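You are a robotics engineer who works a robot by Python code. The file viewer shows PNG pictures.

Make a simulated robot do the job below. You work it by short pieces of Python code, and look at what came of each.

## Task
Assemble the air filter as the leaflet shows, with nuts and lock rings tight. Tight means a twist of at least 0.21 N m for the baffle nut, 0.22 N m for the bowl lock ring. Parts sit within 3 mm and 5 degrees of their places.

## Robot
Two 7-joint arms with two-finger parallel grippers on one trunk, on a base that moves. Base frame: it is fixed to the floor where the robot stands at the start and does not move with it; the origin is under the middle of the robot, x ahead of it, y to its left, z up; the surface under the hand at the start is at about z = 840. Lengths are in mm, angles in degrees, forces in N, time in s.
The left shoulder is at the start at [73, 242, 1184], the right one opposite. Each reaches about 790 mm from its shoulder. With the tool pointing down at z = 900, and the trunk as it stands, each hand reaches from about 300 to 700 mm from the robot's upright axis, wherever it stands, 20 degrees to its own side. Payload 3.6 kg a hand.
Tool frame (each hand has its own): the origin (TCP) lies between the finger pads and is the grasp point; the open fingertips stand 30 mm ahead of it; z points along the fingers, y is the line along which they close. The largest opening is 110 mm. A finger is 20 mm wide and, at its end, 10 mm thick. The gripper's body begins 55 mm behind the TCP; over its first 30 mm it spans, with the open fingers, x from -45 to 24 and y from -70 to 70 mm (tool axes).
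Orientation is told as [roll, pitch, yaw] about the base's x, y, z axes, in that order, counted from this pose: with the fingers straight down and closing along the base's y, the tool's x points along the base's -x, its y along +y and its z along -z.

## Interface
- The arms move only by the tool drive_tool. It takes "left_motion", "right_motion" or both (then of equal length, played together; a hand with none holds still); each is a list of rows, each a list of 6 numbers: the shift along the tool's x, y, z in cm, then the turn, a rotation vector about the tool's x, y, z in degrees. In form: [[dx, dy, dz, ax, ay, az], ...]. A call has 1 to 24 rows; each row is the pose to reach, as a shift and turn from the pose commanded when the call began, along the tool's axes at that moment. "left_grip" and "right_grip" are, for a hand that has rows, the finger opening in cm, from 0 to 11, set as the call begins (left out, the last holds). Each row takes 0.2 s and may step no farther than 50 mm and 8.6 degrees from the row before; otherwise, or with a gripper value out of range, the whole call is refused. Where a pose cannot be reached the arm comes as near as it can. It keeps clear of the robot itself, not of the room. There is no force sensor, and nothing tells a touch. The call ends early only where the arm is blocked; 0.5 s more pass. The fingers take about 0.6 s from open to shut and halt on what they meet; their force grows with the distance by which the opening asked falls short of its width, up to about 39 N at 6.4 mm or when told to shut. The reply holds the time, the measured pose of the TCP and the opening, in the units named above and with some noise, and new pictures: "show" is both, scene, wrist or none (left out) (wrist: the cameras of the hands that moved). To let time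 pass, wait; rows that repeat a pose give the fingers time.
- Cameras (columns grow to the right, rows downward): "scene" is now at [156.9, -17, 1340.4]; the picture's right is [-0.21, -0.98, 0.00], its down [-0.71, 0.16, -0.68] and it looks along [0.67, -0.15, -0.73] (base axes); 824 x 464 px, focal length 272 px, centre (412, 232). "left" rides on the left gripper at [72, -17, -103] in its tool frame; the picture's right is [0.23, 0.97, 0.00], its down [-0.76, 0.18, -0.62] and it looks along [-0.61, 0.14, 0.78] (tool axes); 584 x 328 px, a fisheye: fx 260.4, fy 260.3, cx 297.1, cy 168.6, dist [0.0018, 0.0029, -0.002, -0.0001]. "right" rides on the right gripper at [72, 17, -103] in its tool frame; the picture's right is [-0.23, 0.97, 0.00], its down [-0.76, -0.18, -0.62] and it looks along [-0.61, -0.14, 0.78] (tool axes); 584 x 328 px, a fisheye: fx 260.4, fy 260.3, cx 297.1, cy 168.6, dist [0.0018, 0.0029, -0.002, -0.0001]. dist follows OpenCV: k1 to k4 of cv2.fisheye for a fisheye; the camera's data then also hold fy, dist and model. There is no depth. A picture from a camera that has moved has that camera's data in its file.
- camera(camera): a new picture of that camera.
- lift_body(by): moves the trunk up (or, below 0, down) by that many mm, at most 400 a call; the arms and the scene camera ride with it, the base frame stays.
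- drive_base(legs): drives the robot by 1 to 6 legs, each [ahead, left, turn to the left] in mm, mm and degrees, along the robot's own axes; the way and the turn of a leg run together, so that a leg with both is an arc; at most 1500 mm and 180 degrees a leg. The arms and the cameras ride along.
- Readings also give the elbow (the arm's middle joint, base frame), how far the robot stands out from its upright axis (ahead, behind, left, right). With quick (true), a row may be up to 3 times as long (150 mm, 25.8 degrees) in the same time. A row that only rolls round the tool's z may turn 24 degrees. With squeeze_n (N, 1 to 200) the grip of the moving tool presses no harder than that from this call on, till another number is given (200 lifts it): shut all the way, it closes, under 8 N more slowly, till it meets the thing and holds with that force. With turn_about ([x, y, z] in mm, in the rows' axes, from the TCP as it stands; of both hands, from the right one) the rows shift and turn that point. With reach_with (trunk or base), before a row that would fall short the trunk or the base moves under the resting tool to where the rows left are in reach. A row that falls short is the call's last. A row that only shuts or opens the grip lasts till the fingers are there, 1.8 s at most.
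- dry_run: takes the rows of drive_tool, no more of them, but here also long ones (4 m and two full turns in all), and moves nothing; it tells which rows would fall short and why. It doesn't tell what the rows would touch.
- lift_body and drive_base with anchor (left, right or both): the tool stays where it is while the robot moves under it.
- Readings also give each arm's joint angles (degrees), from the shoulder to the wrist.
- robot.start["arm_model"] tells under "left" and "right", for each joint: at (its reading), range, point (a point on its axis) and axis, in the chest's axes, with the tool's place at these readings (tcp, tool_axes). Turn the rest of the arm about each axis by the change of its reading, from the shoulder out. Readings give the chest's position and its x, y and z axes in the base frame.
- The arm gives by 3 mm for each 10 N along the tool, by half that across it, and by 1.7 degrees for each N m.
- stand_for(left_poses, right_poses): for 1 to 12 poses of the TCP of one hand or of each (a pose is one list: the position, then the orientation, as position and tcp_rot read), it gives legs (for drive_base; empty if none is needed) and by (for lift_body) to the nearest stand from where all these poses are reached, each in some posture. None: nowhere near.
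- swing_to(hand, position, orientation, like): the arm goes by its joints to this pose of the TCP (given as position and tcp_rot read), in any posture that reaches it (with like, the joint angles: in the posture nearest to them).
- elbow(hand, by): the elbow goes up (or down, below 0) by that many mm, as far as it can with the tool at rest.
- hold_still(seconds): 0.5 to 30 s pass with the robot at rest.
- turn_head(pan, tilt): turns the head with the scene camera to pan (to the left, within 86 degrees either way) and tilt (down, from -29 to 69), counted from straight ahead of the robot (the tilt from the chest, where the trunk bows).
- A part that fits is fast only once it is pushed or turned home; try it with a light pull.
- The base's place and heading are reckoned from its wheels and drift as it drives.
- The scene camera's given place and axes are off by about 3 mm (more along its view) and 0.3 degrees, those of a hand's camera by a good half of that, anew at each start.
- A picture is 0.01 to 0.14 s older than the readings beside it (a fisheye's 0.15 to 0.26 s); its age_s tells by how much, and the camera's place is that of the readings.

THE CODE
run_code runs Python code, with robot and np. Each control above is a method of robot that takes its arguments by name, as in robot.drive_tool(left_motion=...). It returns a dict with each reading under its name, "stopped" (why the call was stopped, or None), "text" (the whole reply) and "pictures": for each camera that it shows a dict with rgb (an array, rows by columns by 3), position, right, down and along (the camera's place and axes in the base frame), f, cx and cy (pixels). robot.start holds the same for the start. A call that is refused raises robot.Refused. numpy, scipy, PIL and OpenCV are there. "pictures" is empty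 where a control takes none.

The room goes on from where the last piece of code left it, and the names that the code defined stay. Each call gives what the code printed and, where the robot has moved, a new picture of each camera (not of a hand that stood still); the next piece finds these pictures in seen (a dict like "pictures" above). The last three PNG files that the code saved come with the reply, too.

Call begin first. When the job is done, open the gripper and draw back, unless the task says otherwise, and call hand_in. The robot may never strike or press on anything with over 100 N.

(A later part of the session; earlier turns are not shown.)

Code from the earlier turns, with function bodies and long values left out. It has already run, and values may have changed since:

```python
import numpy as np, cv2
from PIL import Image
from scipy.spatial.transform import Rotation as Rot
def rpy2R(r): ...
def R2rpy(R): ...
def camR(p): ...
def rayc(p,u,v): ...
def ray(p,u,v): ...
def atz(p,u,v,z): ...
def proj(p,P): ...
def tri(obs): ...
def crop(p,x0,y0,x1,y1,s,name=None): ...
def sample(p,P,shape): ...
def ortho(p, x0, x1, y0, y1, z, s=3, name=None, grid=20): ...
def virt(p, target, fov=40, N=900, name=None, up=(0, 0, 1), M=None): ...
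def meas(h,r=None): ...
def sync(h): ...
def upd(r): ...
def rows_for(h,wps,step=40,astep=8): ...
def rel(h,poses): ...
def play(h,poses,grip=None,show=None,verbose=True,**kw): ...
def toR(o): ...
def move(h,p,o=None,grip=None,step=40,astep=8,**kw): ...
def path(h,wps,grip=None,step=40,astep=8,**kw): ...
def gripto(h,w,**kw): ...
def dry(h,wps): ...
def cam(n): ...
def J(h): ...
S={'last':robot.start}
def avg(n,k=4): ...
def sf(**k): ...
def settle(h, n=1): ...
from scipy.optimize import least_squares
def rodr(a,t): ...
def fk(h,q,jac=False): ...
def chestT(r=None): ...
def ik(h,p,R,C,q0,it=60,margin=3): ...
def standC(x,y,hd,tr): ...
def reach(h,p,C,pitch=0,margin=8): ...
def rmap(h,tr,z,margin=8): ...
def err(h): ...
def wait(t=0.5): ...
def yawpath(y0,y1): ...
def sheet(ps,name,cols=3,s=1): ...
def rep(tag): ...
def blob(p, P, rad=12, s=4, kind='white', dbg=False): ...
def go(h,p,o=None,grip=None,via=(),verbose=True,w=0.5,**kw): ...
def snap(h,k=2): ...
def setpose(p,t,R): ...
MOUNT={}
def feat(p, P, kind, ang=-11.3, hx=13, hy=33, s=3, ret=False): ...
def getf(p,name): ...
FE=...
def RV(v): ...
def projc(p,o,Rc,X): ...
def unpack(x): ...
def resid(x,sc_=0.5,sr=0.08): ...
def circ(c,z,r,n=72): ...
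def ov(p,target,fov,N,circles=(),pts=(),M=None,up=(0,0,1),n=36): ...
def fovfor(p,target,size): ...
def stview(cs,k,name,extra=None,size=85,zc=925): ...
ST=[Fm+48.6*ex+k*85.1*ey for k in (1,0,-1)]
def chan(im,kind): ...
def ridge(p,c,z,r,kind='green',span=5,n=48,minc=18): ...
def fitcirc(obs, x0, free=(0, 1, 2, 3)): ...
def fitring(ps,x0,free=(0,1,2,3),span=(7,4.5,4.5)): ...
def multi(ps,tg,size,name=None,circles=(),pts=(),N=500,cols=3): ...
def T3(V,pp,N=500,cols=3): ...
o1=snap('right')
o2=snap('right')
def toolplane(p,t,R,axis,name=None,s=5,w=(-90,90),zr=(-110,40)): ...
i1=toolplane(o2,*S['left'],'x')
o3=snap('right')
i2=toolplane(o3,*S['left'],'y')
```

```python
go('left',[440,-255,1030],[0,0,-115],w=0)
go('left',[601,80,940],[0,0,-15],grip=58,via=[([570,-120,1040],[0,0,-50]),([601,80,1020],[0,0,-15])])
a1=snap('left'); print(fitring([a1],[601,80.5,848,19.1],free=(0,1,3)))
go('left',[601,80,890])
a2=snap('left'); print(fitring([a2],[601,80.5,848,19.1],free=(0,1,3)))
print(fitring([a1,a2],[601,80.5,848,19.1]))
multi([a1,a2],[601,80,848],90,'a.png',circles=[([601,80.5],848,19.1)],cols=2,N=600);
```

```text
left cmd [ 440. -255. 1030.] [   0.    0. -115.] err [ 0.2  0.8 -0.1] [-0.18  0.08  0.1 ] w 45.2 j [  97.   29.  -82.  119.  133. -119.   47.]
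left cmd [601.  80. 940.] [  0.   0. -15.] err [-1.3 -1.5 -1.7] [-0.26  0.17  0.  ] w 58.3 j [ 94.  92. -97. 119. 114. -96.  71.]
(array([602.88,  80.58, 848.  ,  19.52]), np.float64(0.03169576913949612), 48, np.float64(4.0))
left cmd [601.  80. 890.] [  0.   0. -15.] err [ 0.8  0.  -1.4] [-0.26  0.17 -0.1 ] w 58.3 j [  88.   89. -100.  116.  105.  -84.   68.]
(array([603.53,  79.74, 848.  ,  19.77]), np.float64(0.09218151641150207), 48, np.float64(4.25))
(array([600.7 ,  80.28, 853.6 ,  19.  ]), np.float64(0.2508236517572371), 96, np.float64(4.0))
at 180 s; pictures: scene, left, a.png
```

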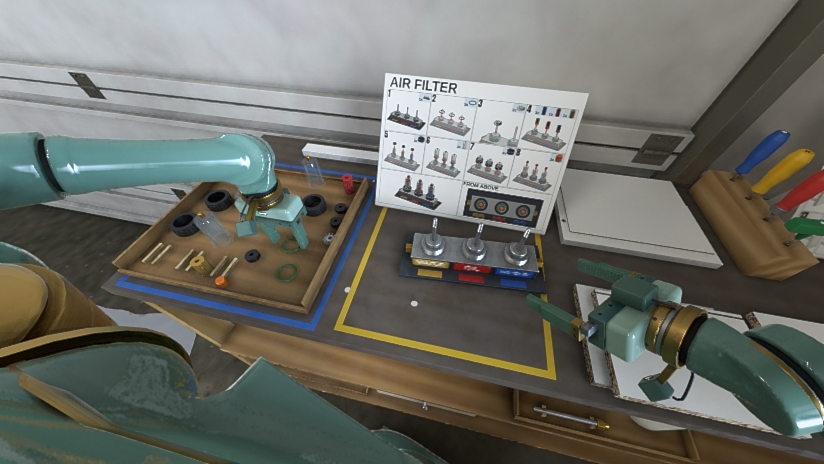

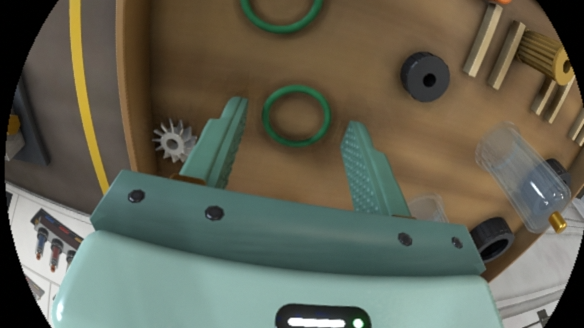

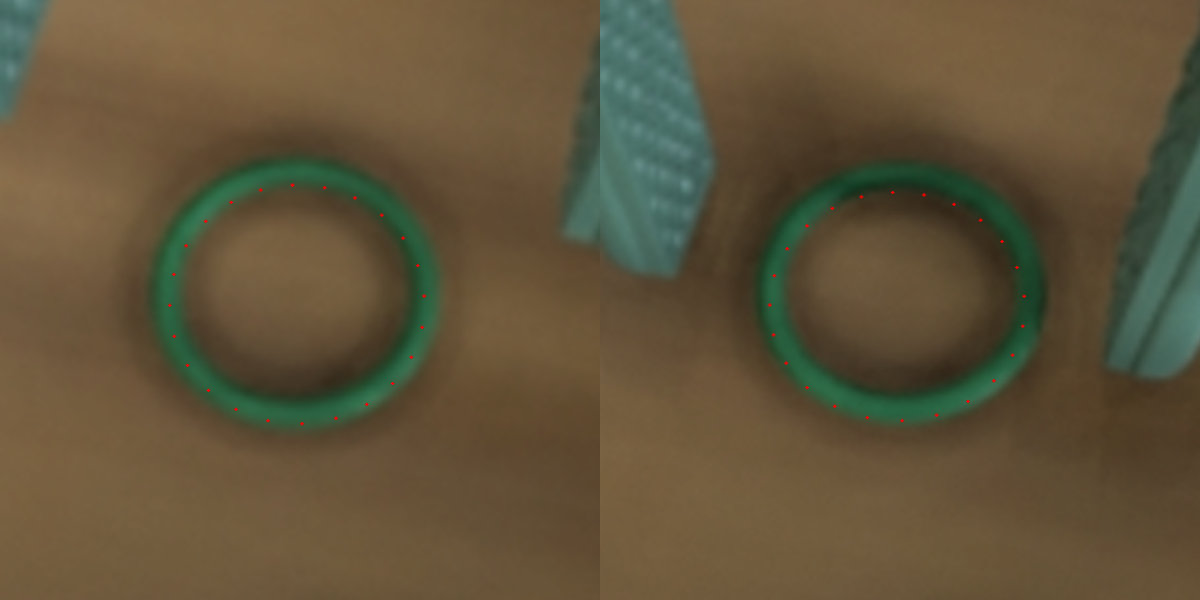

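```python
def ringtool(p,r=19.05,x0=None):
    # ring centre in the tool frame (assumes level ring)
    x,e,n,w=fitring([p],x0 if x0 is not None else [601,80,852,r],free=(0,1,2))
    t,R=p['pose']; return x,R.T@(x[:3]-t),e,n
for z in (886,884,883,882,881,880,879,878):
    go('left',[601,80.2,z],verbose=False); a=snap('left')
    x,xt,e,n=ringtool(a); print(z,meas('left')[0],x,xt,round(e,2),n)
    if z<884 and xt[2]>prev-0.35 and z<882: print('touch'); break
    prev=xt[2]
```

```text
886 [601.3  81.1 885.1] [600.55  80.19 852.46  19.05] [ 0.44 -0.13 33.54] 0.07 48
884 [602.2  79.3 881.8] [600.86  80.28 852.67  19.05] [ 0.15  0.04 31.33] 0.07 48
883 [602.5  79.2 881.4] [600.55  80.33 852.06  19.05] [ 0.47  0.01 30.94] 0.08 48
882 [601.3  80.7 882.2] [600.19  80.46 851.56  19.05] [ 0.85  0.05 30.44] 0.08 48
881 [601.7  79.7 880.5] [599.87  80.55 852.07  19.05] [ 1.18  0.05 28.93] 0.07 48
880 [601.7  79.7 880.5] [599.84  80.56 850.99  19.05] [ 1.21  0.05 29.01] 0.08 48
touch
at 186 s; pictures: scene, left
```

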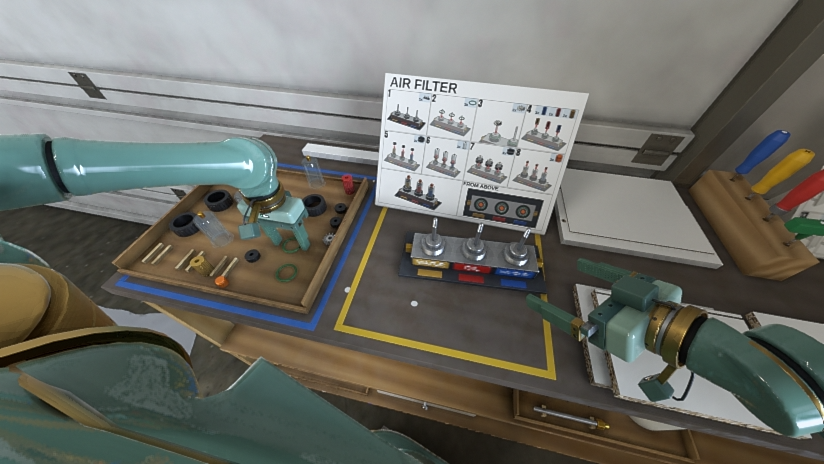

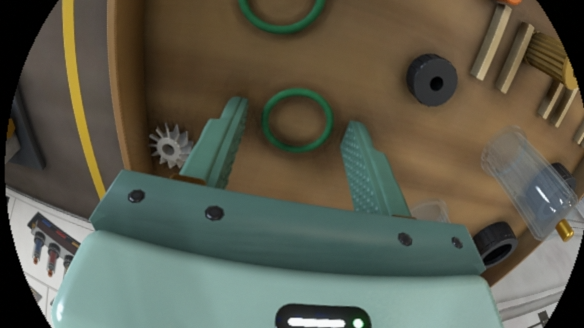

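```python
for z in (879,878,877,876):
    go('left',[601,80.2,z],verbose=False); a=snap('left')
    x,xt,e,n=ringtool(a); print(z,meas('left')[0],x,xt,round(e,2),n)
    if z-(x[2]-z)*0<879 and x[2]<849: break
```

```text
879 [600.5  79.6 879.6] [600.46  80.64 850.59  19.05] [ 0.63  0.28 28.41] 0.09 48
878 [601.5  79.7 879.2] [600.13  80.76 851.    19.05] [ 0.99  0.32 27.  ] 0.07 48
877 [601.7  79.6 879. ] [599.89  80.84 849.98  19.05] [ 1.24  0.33 27.02] 0.07 48
876 [601.5  79.3 878.8] [599.97  80.91 849.05  19.05] [ 1.18  0.42 26.95] 0.06 48
at 189 s; pictures: scene
```

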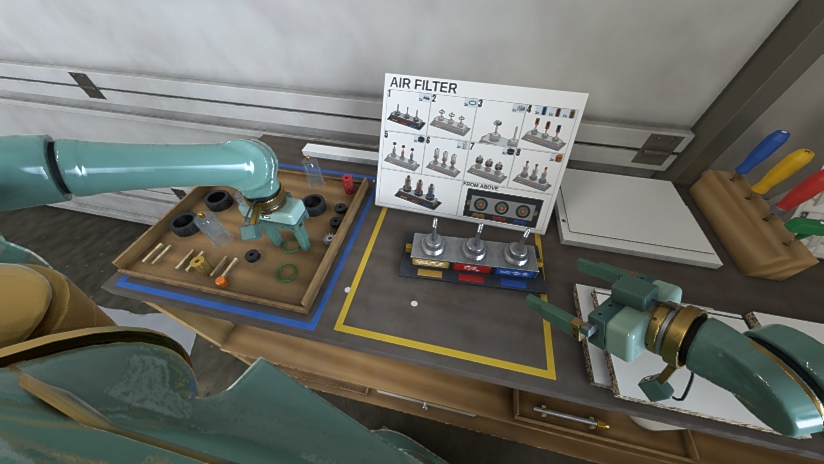

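```python
go('left',[600.3,80.6,878.5],verbose=False)
r=gripto('left',0,squeeze_n=8); wait(1)
a=snap('left'); print(ringtool(a),S['last']['left_gripper_width'])
go('left',[600.3,80.6,920],step=15)
a2=snap('left'); print(ringtool(a2,x0=[600,80.6,893,19.05]))
crop(a2,220,60,380,190,6,'a.png');
```

```text
left at [600.4  81.3 878.8] [ -0.1   0.1 -15. ] err [0.1 0.7 0.3] [-0.07  0.12  0.  ] w 42.1 t 192.0
(array([600.85,  80.15, 852.86,  19.05]), array([-0.65, -0.29, 25.64]), np.float64(0.09852254019077833), 39) 42.1
left cmd [600.3  80.6 920. ] [  0.   0. -15.] err [-0.8 -0.8 -0.1] [-0.07  0.12  0.  ] w 42.1 j [ 90.  91. -96. 118. 111. -92.  70.]
(array([600.82,  80.03, 894.2 ,  19.05]), array([-0.65, -0.42, 25.8 ]), np.float64(0.14636287146200289), 43)
at 195 s; pictures: scene, left, a.png
```

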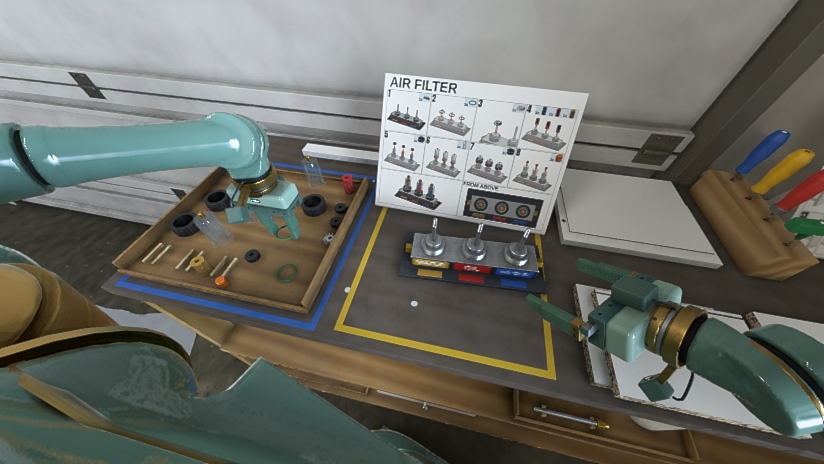

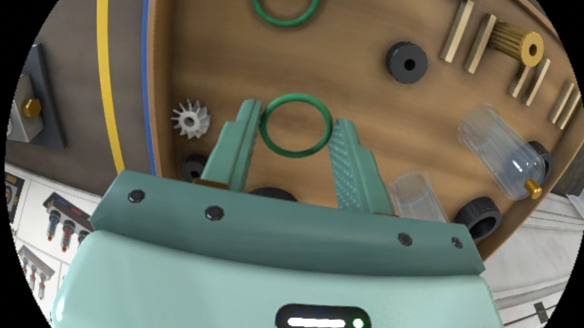

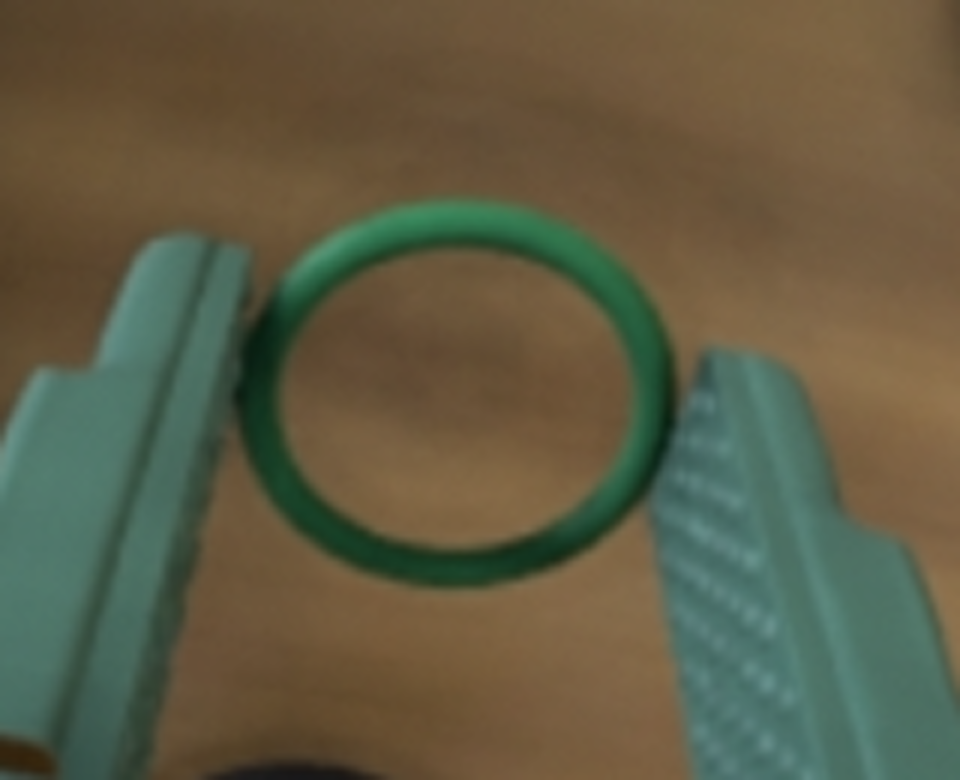

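```python
lib8=r'''
def RV(v): return Rot.from_rotvec(np.radians(v)).as_matrix()
def locate(p,sp=(0.7,0.7,0.7),sr=0.09,verbose=True):
    h=p['hand']; t0,R0_=p['cmd']; mp,mR=MOUNT[h]
    ob=[(k,getf(p,k)) for k in FE]; ob=[(k,o[0]) for k,o in ob if o is not None]
    def f(x):
        q=dict(p); setpose(q,t0+x[:3],RV(x[3:])@R0_)
        o=[x[:3]/np.array(sp),x[3:]/sr]+[(proj(q,FE[k][0])[0]-uv)/0.15 for k,uv in ob]
        return np.concatenate(o)
    s=least_squares(f,np.zeros(6),loss='soft_l1',f_scale=2.5); x=s.x
    setpose(p,t0+x[:3],RV(x[3:])@R0_); p['d']=x
    if verbose: print('locate',[k for k,_ in ob],'d',x,'res px',(s.fun[6:]*.15).round(1))
    return x[:3]
def over(k,z,o,off=(0,0,0)):
    # TCP pose that puts tool-frame point off over station k, TCP at height z
    R=toR(o); d=R@np.array(off,float); return np.array([ST[k][0]-d[0],ST[k][1]-d[1],z])
def stmodel(k): s=ST[k]; return [(s,902,16.5),(s,892.5,24),(s,964,3)]
'''
open('lib8.py','w').write(lib8); exec(lib8)
o=[0,0,-75]
go('left',over(0,1015,o),o,via=[([600,80,1015],[0,0,-15])])
a=snap('left'); locate(a)
go('left',over(0,940,o),o,step=20)
b=snap('left'); locate(b)
x,xt,e,n=ringtool(b,19.2,[ST[0][0],ST[0][1],912,19.2]); print(x,xt,e,n,x[:2]-ST[0][:2])
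ob=snap('right')
sheet([ov(a,[*ST[0][:2],950],35,600,stmodel(0),n=24)['ov'],ov(b,[*ST[0][:2],910],35,600,stmodel(0),n=24)['ov'],ov(ob,[*ST[0][:2],920],20,600)['ov']],'a.png')
```

```text
left cmd [ 560.47 -231.63 1015.  ] [  0.   0. -75.] err [ 0.93  0.33 -1.4 ] [ 0.03 -0.1   0.2 ] w 42.1 j [  99.   38.  -88.  104.  128. -113.   59.]
locate ['red', 'yel', 'blu'] d [ 1.35 -0.6  -1.07  0.05 -0.08  0.17] res px [ 0.   0.1 -0.1 -0.   0.2 -0.1]
left cmd [ 560.47 -231.63  940.  ] [  0.   0. -75.] err [ 0.43 -0.57  1.1 ] [ 0.03 -0.1   0.1 ] w 42.1 j [  90.   38.  -89.  104.  116. -106.   55.]
locate ['red', 'yel'] d [ 1.08  0.25  0.52 -0.02 -0.01  0.13] res px [ 0.1  0.2 -0.1 -0.1]
[ 561.32 -232.73  914.33   19.2 ] [-1.23 -0.59 26.19] 0.26875506412681105 39 [ 0.84 -1.1 ]
at 199 s; pictures: scene, left, a.png
```

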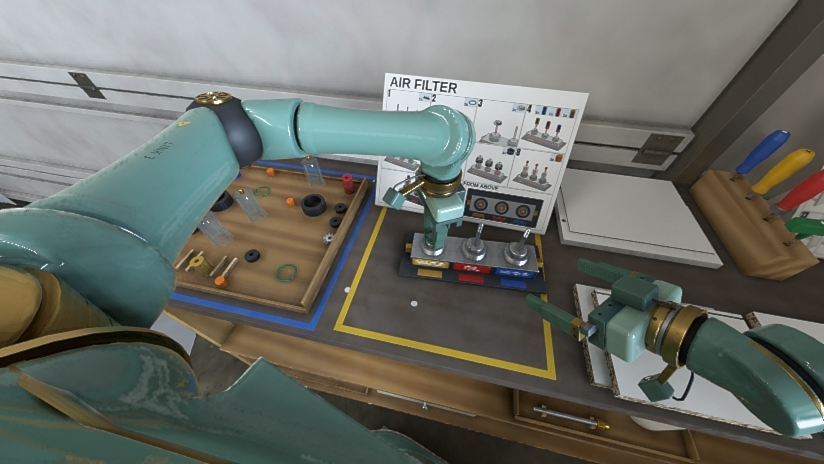

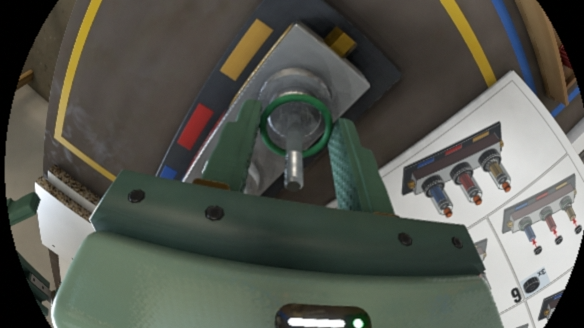

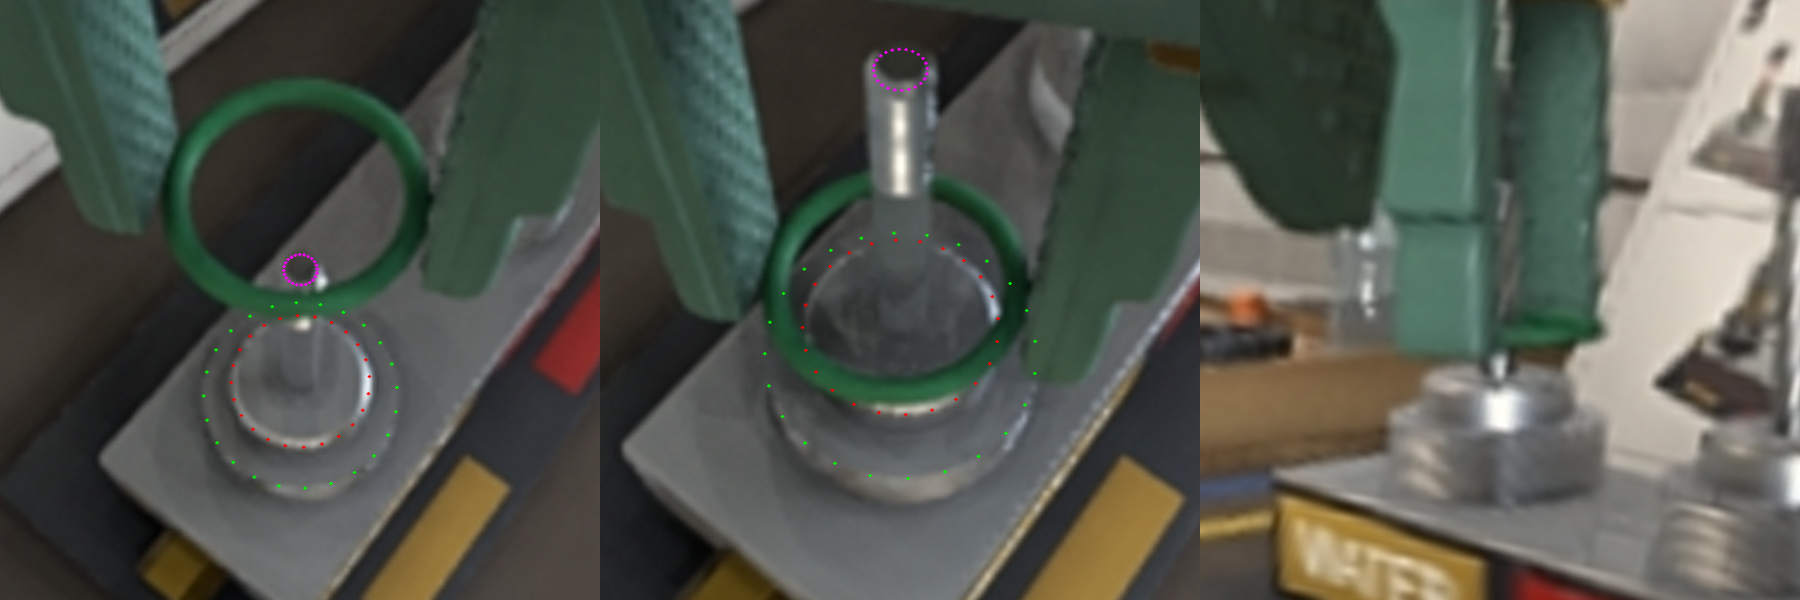

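```python
c=np.array([-1.0,-0.2,-0.3])
go('left',over(0,933,o)+c,o,step=5); b=snap('left'); d=locate(b); print('tcp-true',b['pose'][0]-over(0,933,o))
go('left',over(0,928,o)+c,o,step=3); b1=snap('left'); d=locate(b1); print('tcp-true',b1['pose'][0]-over(0,928,o)); ob1=snap('right')
go('left',over(0,923,o)+c,o,step=3); b2=snap('left'); d=locate(b2); print('tcp-true',b2['pose'][0]-over(0,923,o)); ob2=snap('right')
sheet([ov(q,[*ST[0][:2],900],35,500)['ov'] for q in (b,b1,b2)]+[ov(q,[*ST[0][:2],900],14,500)['ov'] for q in (ob,ob1,ob2)],'a.png')
```

```text
left cmd [ 559.47 -231.83  932.7 ] [  0.   0. -75.] err [-0.87  0.53 -1.  ] [ 0.03 -0.1   0.1 ] w 42.1 j [  89.   38.  -89.  104.  115. -106.   55.]
locate ['red', 'yel'] d [-0.08  0.18  0.18 -0.    0.01  0.13] res px [ 0.2  0.1 -0.1 -0.1]
tcp-true [-1.08 -0.02 -0.12]
left cmd [ 559.47 -231.83  927.7 ] [  0.   0. -75.] err [-0.17 -1.17  2.  ] [ 0.05 -0.19 -0.4 ] w 42.3 j [  88.   38.  -89.  103.  114. -105.   54.]
locate ['red', 'yel'] d [ 0.47  0.06  0.59 -0.02  0.   -0.04] res px [-0.1  0.   0.1 -0. ]
tcp-true [-0.53 -0.14  0.29]
left cmd [ 559.47 -231.83  922.7 ] [  0.   0. -75.] err [-0.37 -0.47  3.9 ] [-0.02 -0.32 -0.3 ] w 42.1 j [  88.   38.  -89.  103.  113. -105.   54.]
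locate ['red', 'yel'] d [ 0.58 -0.01  2.06 -0.05  0.02 -0.03] res px [-0.1  0.1  0.1 -0.1]
tcp-true [-0.42 -0.21  1.76]
at 203 s; pictures: scene, left, a.png
```

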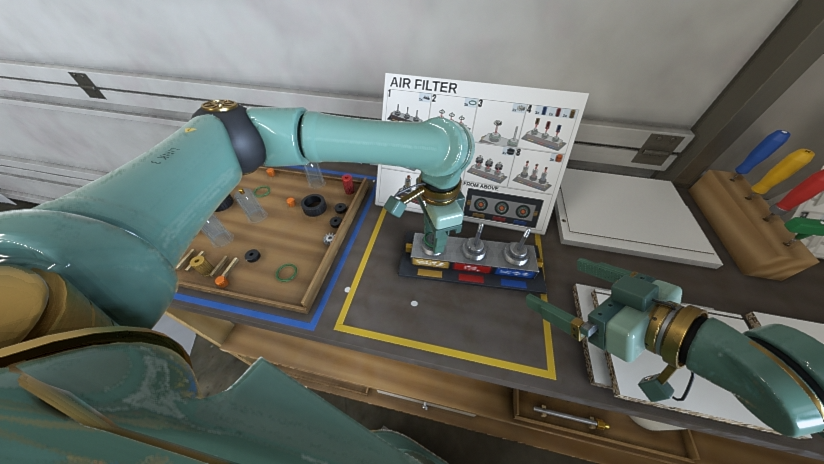

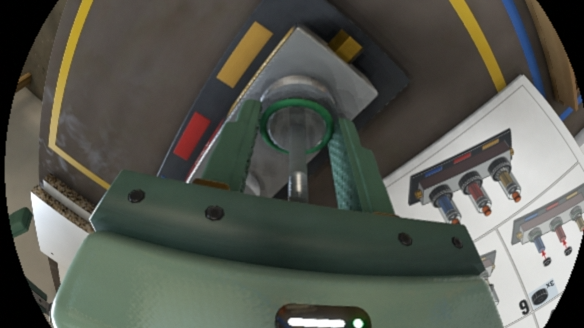

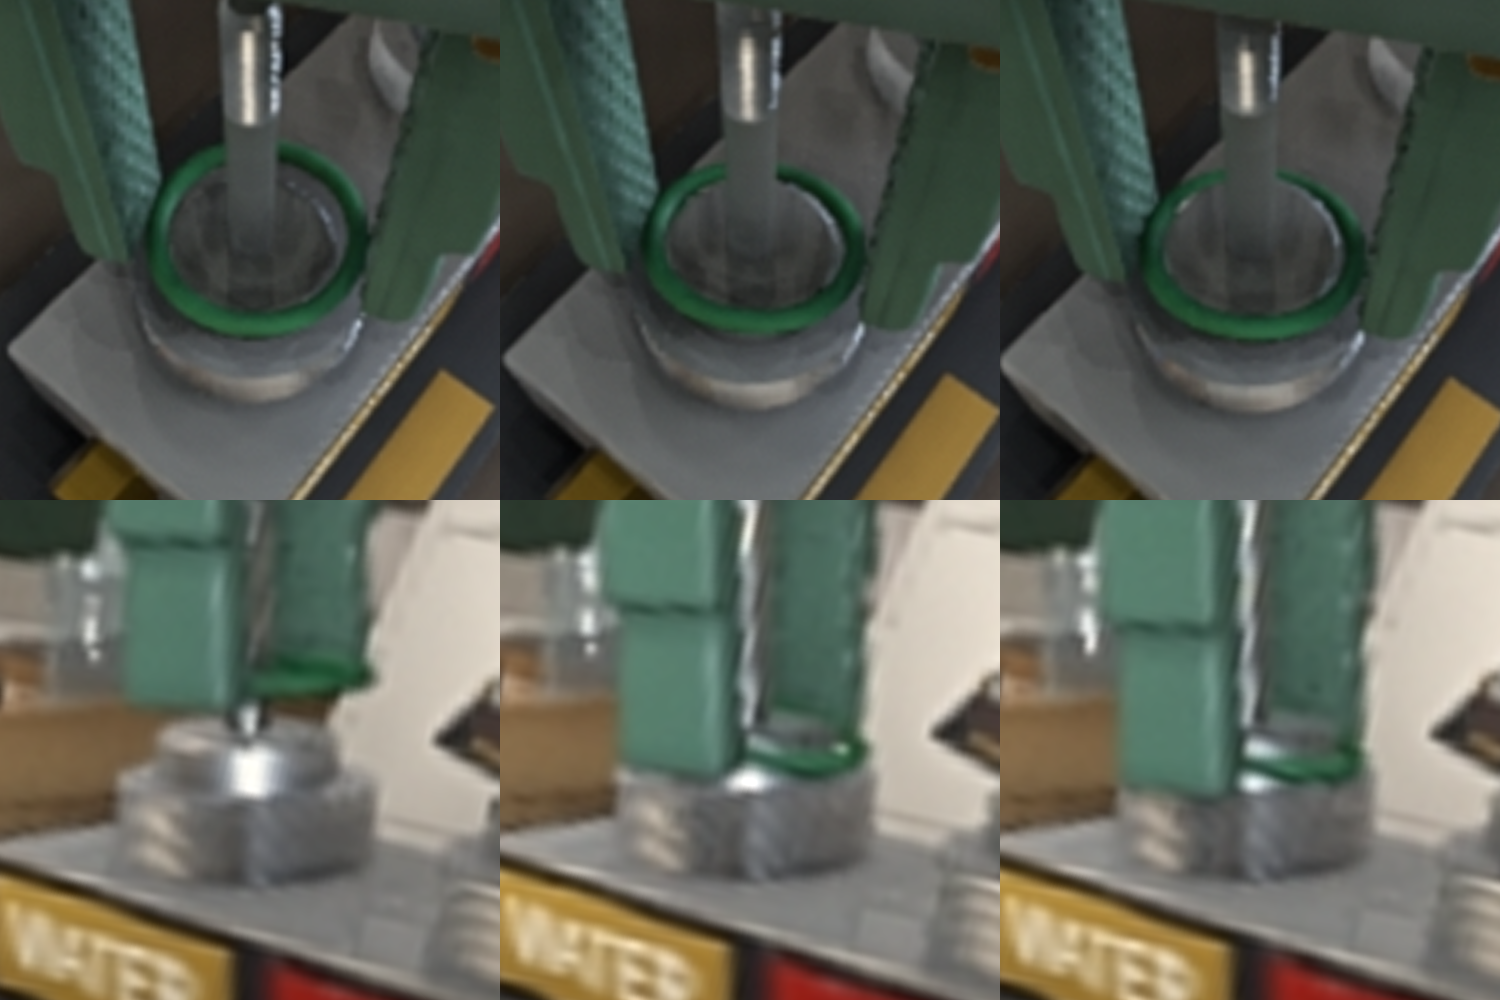

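```python
go('left',over(0,925,o)+c,o,step=3,verbose=False)
gripto('left',54); wait(0.5)
go('left',over(0,1005,o),o,step=20)
a=snap('left'); locate(a); ob=snap('right')
mod=[(ST[0],894.5,19.2)]
sheet([ov(a,[*ST[0][:2],900],20,700,mod,n=24)['ov'],ov(ob,[*ST[0][:2],900],12,700)['ov']],'a.png',2)
print(fitring([a],[*ST[0][:2],896,19.2],free=(0,1,2)))
```

```text
left at [ 559.4 -232.9  925.5] [  0.2   0.  -75.1] err [-0.07 -1.07  0.8 ] [ 0.05 -0.19 -0.1 ] w 54.4 t 205.1
left cmd [ 560.47 -231.63 1005.  ] [  0.   0. -75.] err [0.43 0.23 0.9 ] [ 0.05 -0.19  0.  ] w 54.4 j [  99.   38.  -89.  104.  127. -112.   58.]
locate ['red', 'yel', 'blu'] d [ 0.93  0.73 -0.02  0.03 -0.04  0.03] res px [-0.   0.1  0.  -0.1  0.1 -0. ]
(array([ 560.75, -234.28,  895.3 ,   19.2 ]), np.float64(0.5748183226982171), 43, np.float64(4.0))
at 208 s; pictures: scene, left, a.png
```

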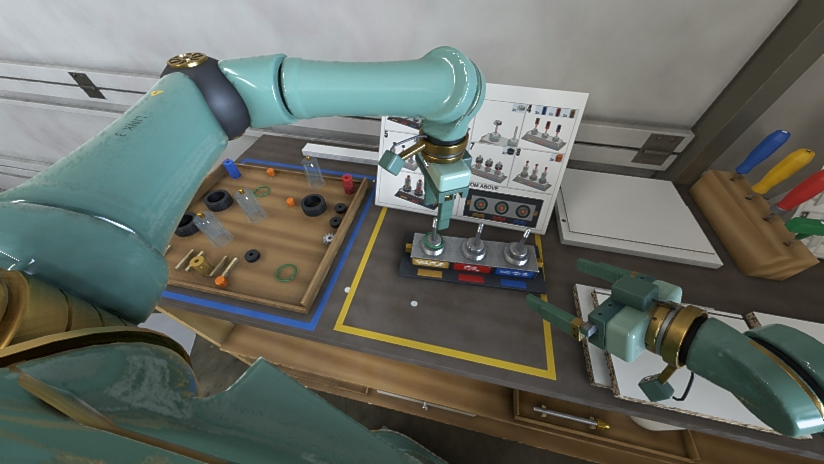

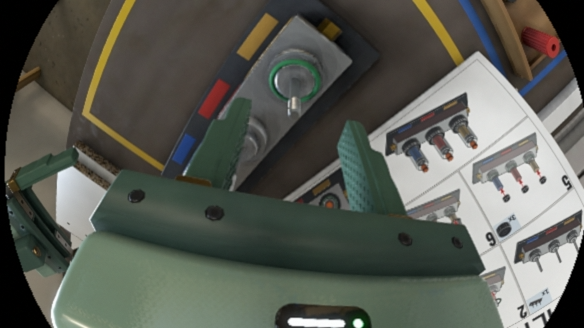

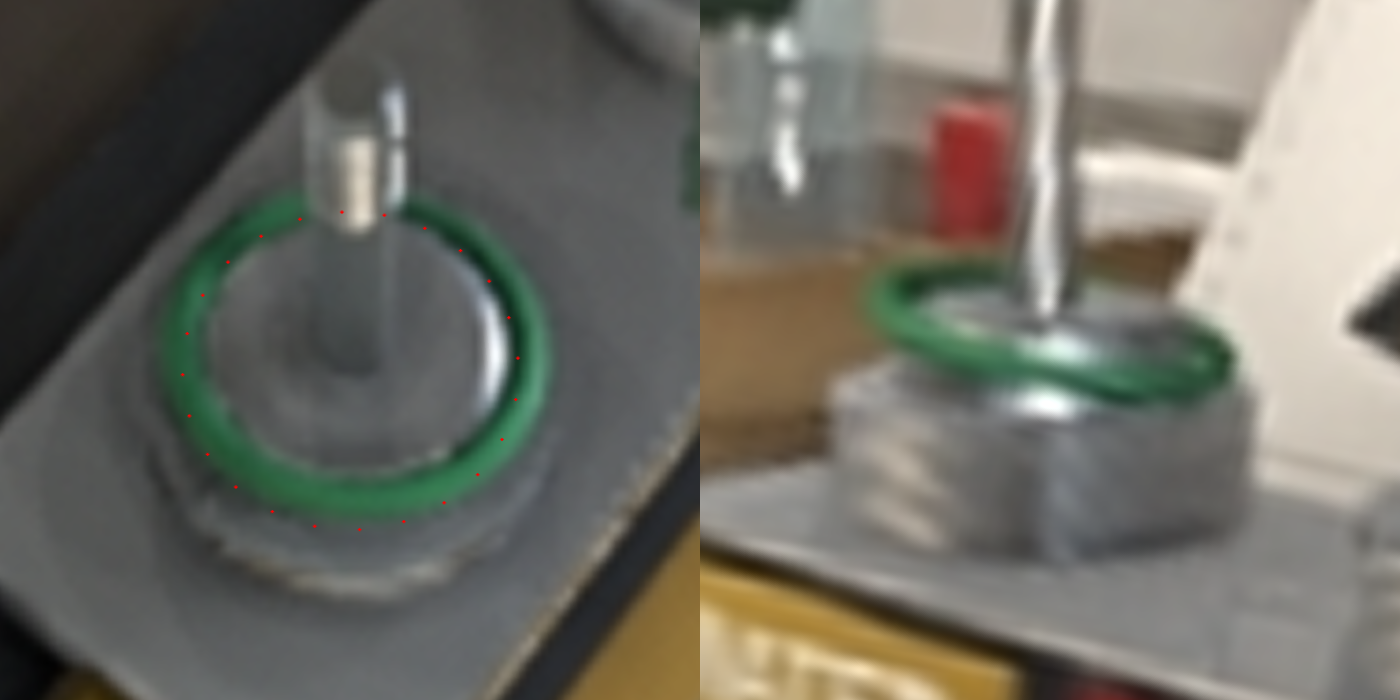

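```python
def align(k,z,o,off=(0,0,0),c0=None,tol=0.35,n=3,step=20,**kw):
    # go over station k and correct x,y from the picture; returns picture; S['c'] holds the correction
    c=np.zeros(3) if c0 is None else np.array(c0,float); tgt=over(k,z,o,off)
    for i in range(n+1):
        go('left',tgt+c,o,step=step,verbose=False,**kw); kw={}
        if S['stop']: return None
        p=snap('left'); locate(p,verbose=False); e=p['pose'][0]-tgt
        print(' align z',z,'e',e,'rot',p['d'][3:])
        if np.abs(e[:2]).max()<tol or i==n: break
        c[:2]-=e[:2]*0.8
    S['c']=c; return p
o=[0,0,-165]
go('left',over(0,1005,o),o,grip=36.5,w=0)
p=align(0,940,o); ob=snap('right')
sheet([ov(p,[*ST[0][:2],905],30,700,stmodel(0),n=24)['ov'],ov(ob,[*ST[0][:2],905],12,700)['ov']],'a.png',2); print(p['w'])
```

```text
left cmd [ 560.47 -231.63 1005.  ] [   0.    0. -165.] err [-0.97 -0.47  0.5 ] [ 0.05  0.22 -0.4 ] w 38.4 j [  85.   36.  -72.  104.  129. -129.  -24.]
 align z 940 e [ 0.45 -0.27 -0.39] rot [-0.01 -0.02  0.  ]
 align z 940 e [ 0.26 -0.26 -0.55] rot [-0.02 -0.03  0.01]
36.8
at 212 s; pictures: scene, left, a.png
```

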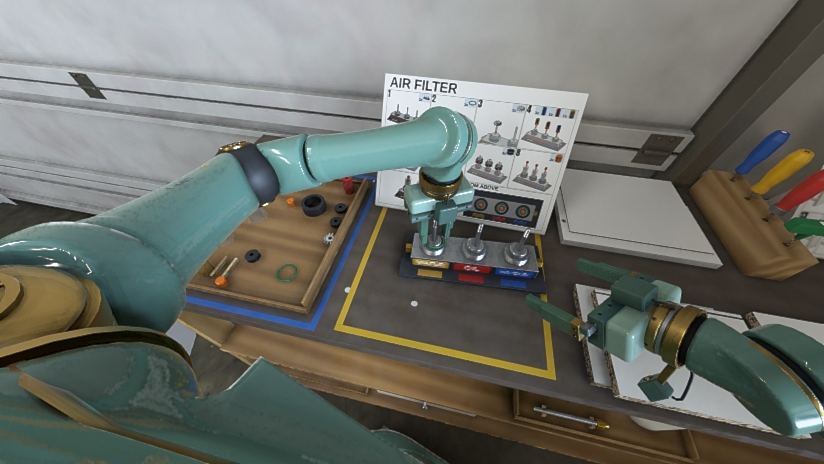

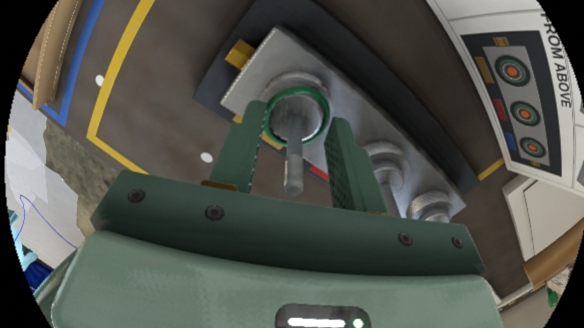

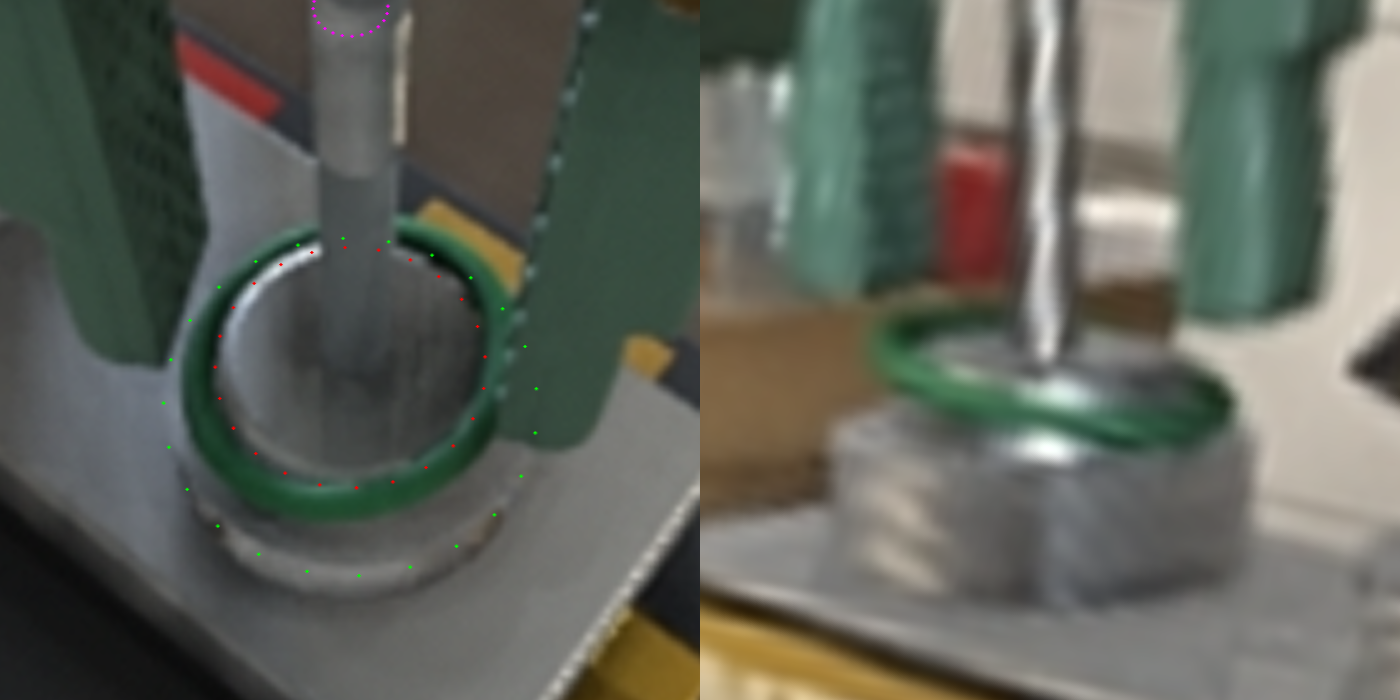

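```python
def press(k,zs,o,off=(0,0,0),maxlag=6,obs=True):
    c=S['c']; L=[];Rr=[]
    for z in zs:
        tgt=over(k,z,o,off); go('left',tgt+c,o,step=3,verbose=False)
        if S['stop']: break
        p=snap('left'); locate(p,sp=(1,1,4),sr=0.12,verbose=False); e=p['pose'][0]-tgt
        print(' z',z,'true z %.1f'%p['pose'][0][2],'read z',p['tcp'][2],'e',e,'rot',p['d'][3:],'w',p['w']); L.append(p)
        if obs: Rr.append(snap('right'))
        if e[2]-c[2]>maxlag: break
    return L,Rr
L,Rr=press(0,[935,933,931,929,927,925,923],o,maxlag=4.5)
sheet([ov(q,[*ST[0][:2],900],11,420)['ov'] for q in Rr],'a.png',4)
```

```text
z 935 true z 934.1 read z 935.0 e [-0.28  0.39 -0.93] rot [ 0.   -0.   -0.01] w 36.8
 z 933 true z 931.6 read z 933.0 e [-0.27  0.15 -1.39] rot [-0. -0.  0.] w 36.8
 z 931 true z 930.7 read z 930.7 e [-0.36 -0.1  -0.26] rot [-0.01 -0.    0.01] w 36.8
 z 929 true z 928.2 read z 929.4 e [-0.28  0.54 -0.84] rot [ 0.01 -0.   -0.01] w 36.8
 z 927 true z 927.5 read z 929.3 e [-0.39  0.36  0.49] rot [ 0.  0. -0.] w 36.9
 z 925 true z 927.0 read z 929.2 e [-0.49  0.34  2.03] rot [ 0.    0.01 -0.  ] w 36.9
 z 923 true z 926.8 read z 929.2 e [-0.6   0.36  3.8 ] rot [ 0.01  0.01 -0.  ] w 36.9
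at 219 s; pictures: scene, left, a.png
```

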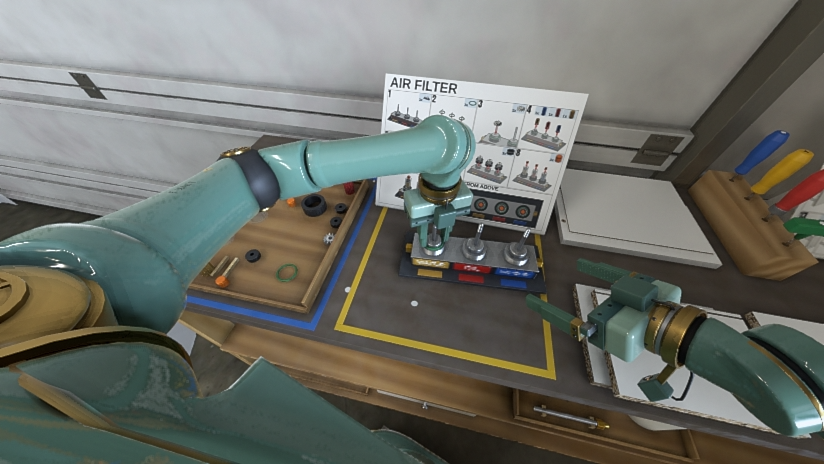

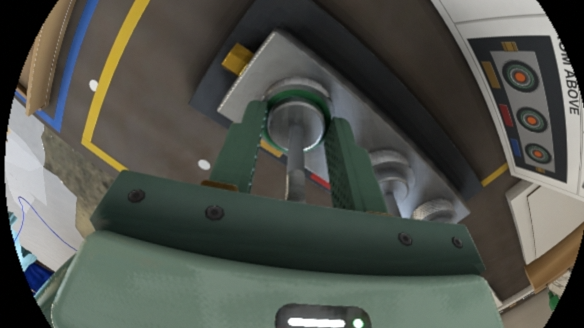

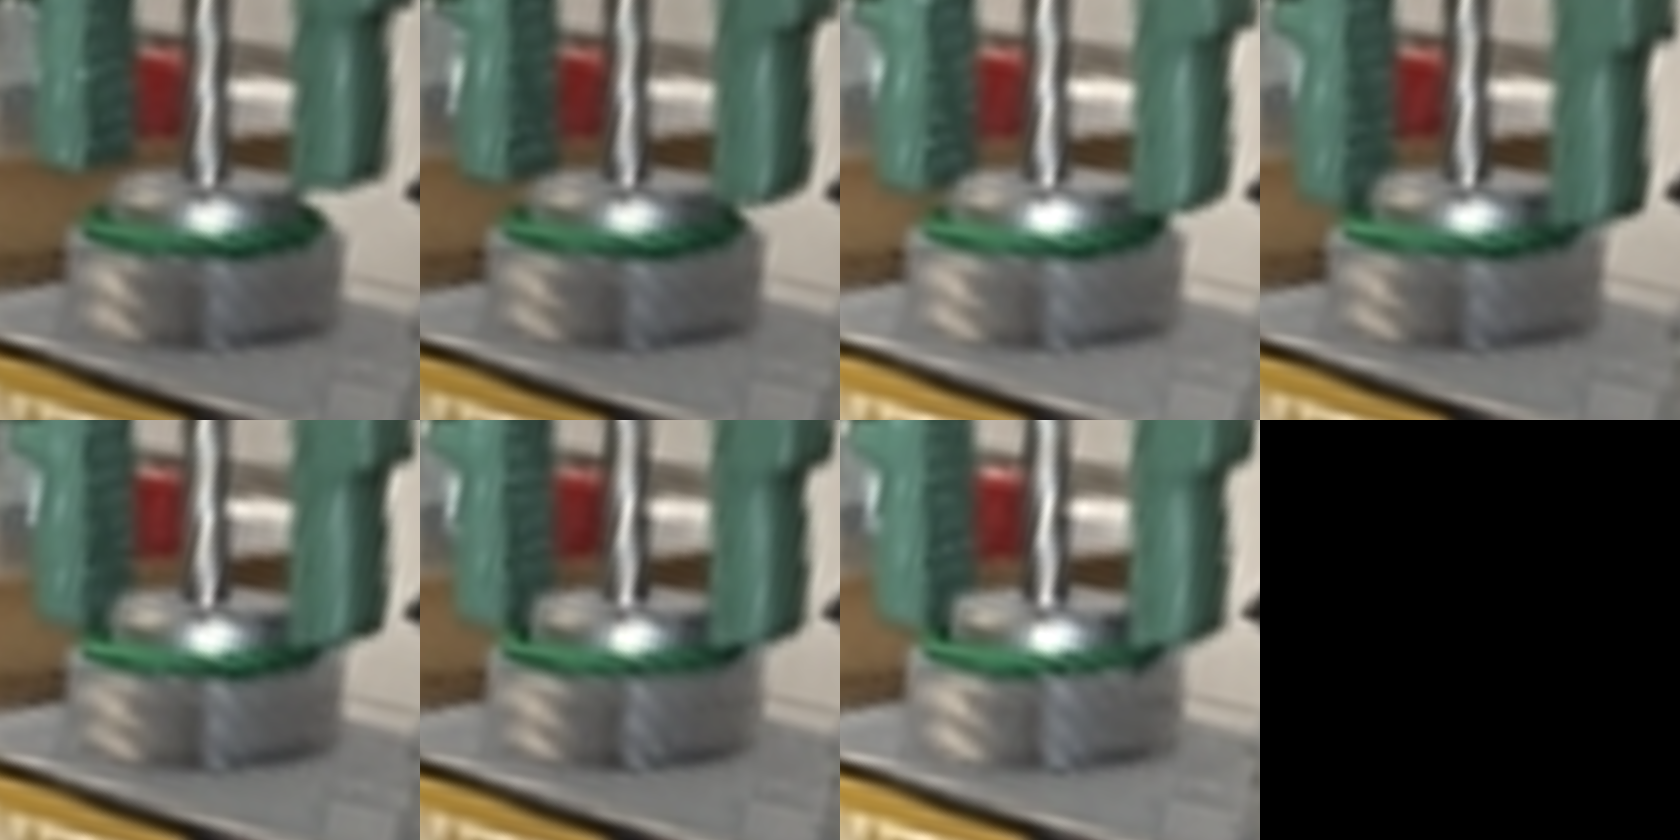

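```python
go('left',over(0,1010,o),o,step=20)
a=snap('left'); locate(a)
ov_=ov(a,[*ST[0][:2],900],20,600,[(ST[0],895.3,19.2)],n=24); Image.fromarray(ov_['ov']).save('a.png')
go('left',[570,-100,1030],[0,0,-75],w=0)
dry('left',[([540,70,1000],[0,0,-60]),([527,75,930],[0,0,-60]),([527,75,878],[0,0,-60])])
dry('left',[([700,100,1030],[0,0,-60]),([785,204,1000],[0,0,-60]),([785,204,878],[0,0,-60])])
```

```text
left cmd [ 560.47 -231.63 1010.  ] [   0.    0. -165.] err [ 0.53 -0.97 -0.5 ] [ 0.1   0.03 -0.1 ] w 36.9 j [  87.   36.  -72.  104.  130. -129.  -23.]
locate ['dot'] d [ 0.18  0.34 -0.1   0.01 -0.01 -0.01] res px [-0. -0.]
left cmd [ 570. -100. 1030.] [  0.   0. -75.] err [-0.9 -0.7  1. ] [ 0.34 -0.12 -0.1 ] w 36.9 j [ 100.   62.  -86.  120.  133. -117.   52.]
every row is in reach
every row is in reach
at 224 s; pictures: scene, left, a.png
```

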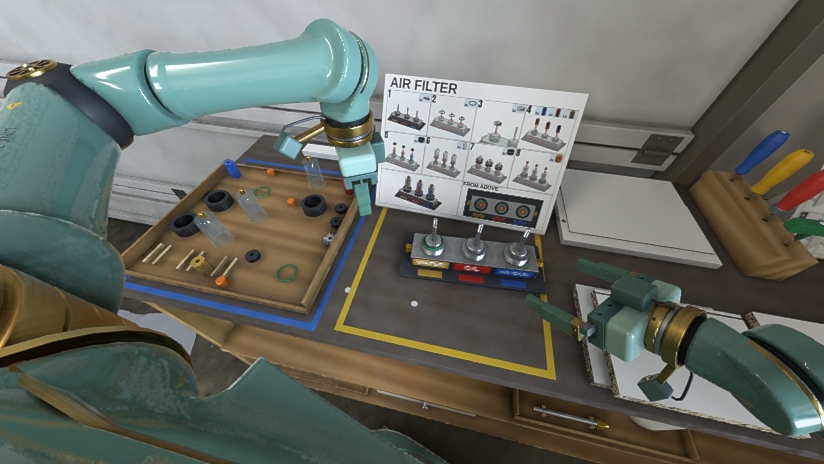

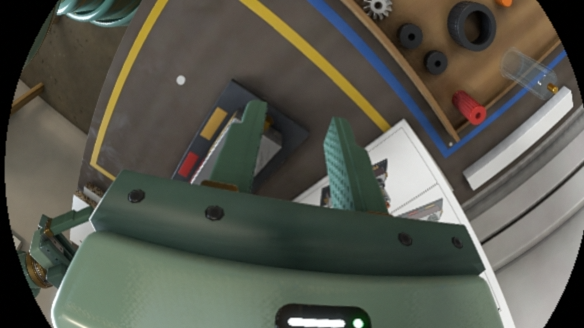

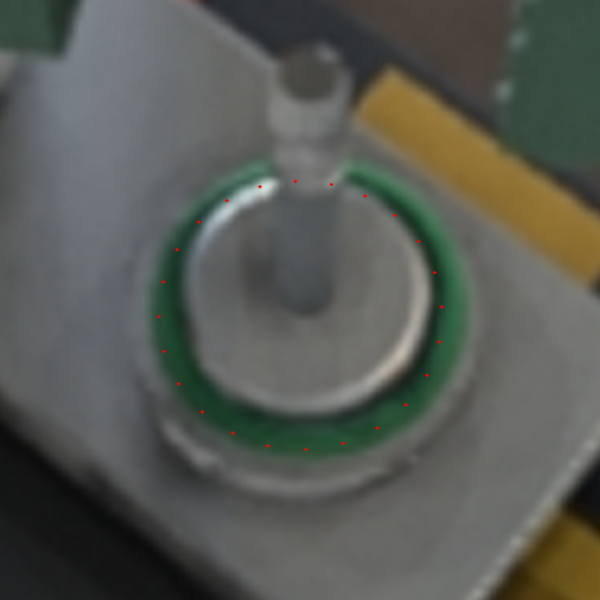

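```python
def pick_oring(xy,o,via):
    go('left',[xy[0],xy[1],892],o,grip=58,via=via)
    if S['stop']: return
    a=snap('left'); x,xt,e,n=ringtool(a,19.2,[xy[0],xy[1],850.5,19.2]); print(x,xt,e,n)
    if e>0.2 or n<40: print('bad fit'); return
    go('left',[x[0],x[1],x[2]+31],step=5); a=snap('left'); x,xt,e,n=ringtool(a,19.2,x); print(x,xt,e,n)
    go('left',[x[0],x[1],x[2]+27.5],step=3); a=snap('left'); x,xt,e,n=ringtool(a,19.2,x); print(x,xt,e,n)
    gripto('left',0,squeeze_n=8); wait(1)
    go('left',[x[0],x[1],930],step=15)
    a=snap('left'); print(ringtool(a,19.2,[x[0],x[1],902,19.2])); S['xt']=xt
    crop(a,220,60,380,190,5,'a.png')
pick_oring([527.4,74.6],[0,0,-60],[([540,70,1000],[0,0,-60]),([527.4,74.6,950],[0,0,-60])])
```

```text
left cmd [527.4  74.6 892. ] [  0.   0. -60.] err [0.  0.8 1.4] [ 0.   0.  -0.2] w 57.5 j [ 83.  96. -99. 132.  99. -84.  33.]
[529.08  74.15 849.12  19.2 ] [-1.23  1.23 42.88] 0.039835059009796225 48
left cmd [529.08  74.15 880.12] [  0.   0. -60.] err [-0.78 -0.85 -0.72] [ 0.   0.  -0.2] w 57.5 j [  82.   95. -100.  131.   96.  -82.   33.]
[528.36  74.95 850.12  19.2 ] [ 1.05 -0.22 30.  ] 0.08249368110126021 48
left cmd [528.36  74.95 877.62] [  0.   0. -60.] err [-1.26  0.05  1.08] [ 0.   0.  -0.2] w 57.5 j [  82.   95. -100.  131.   96.  -81.   33.]
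[528.91  74.69 849.44  19.2 ] [-0.5   0.34 28.18] 0.06921582298716622 48
left at [527.   74.6 878.4] [ -0.    0.1 -60.2] err [-1.36 -0.35  0.78] [ 0.09  0.05 -0.2 ] w 40.3 t 231.0
left cmd [528.91  74.69 930.  ] [  0.   0. -60.] err [-0.71 -0.29  0.5 ] [ 0.04  0.14 -0.2 ] w 40.3 j [ 86.  99. -93. 135. 108. -93.  35.]
(array([528.22,  75.27, 903.65,  19.2 ]), array([ 0.85, -0.3 , 26.35]), np.float64(0.08171417378683365), 38)
at 234 s; pictures: scene, left, a.png
```

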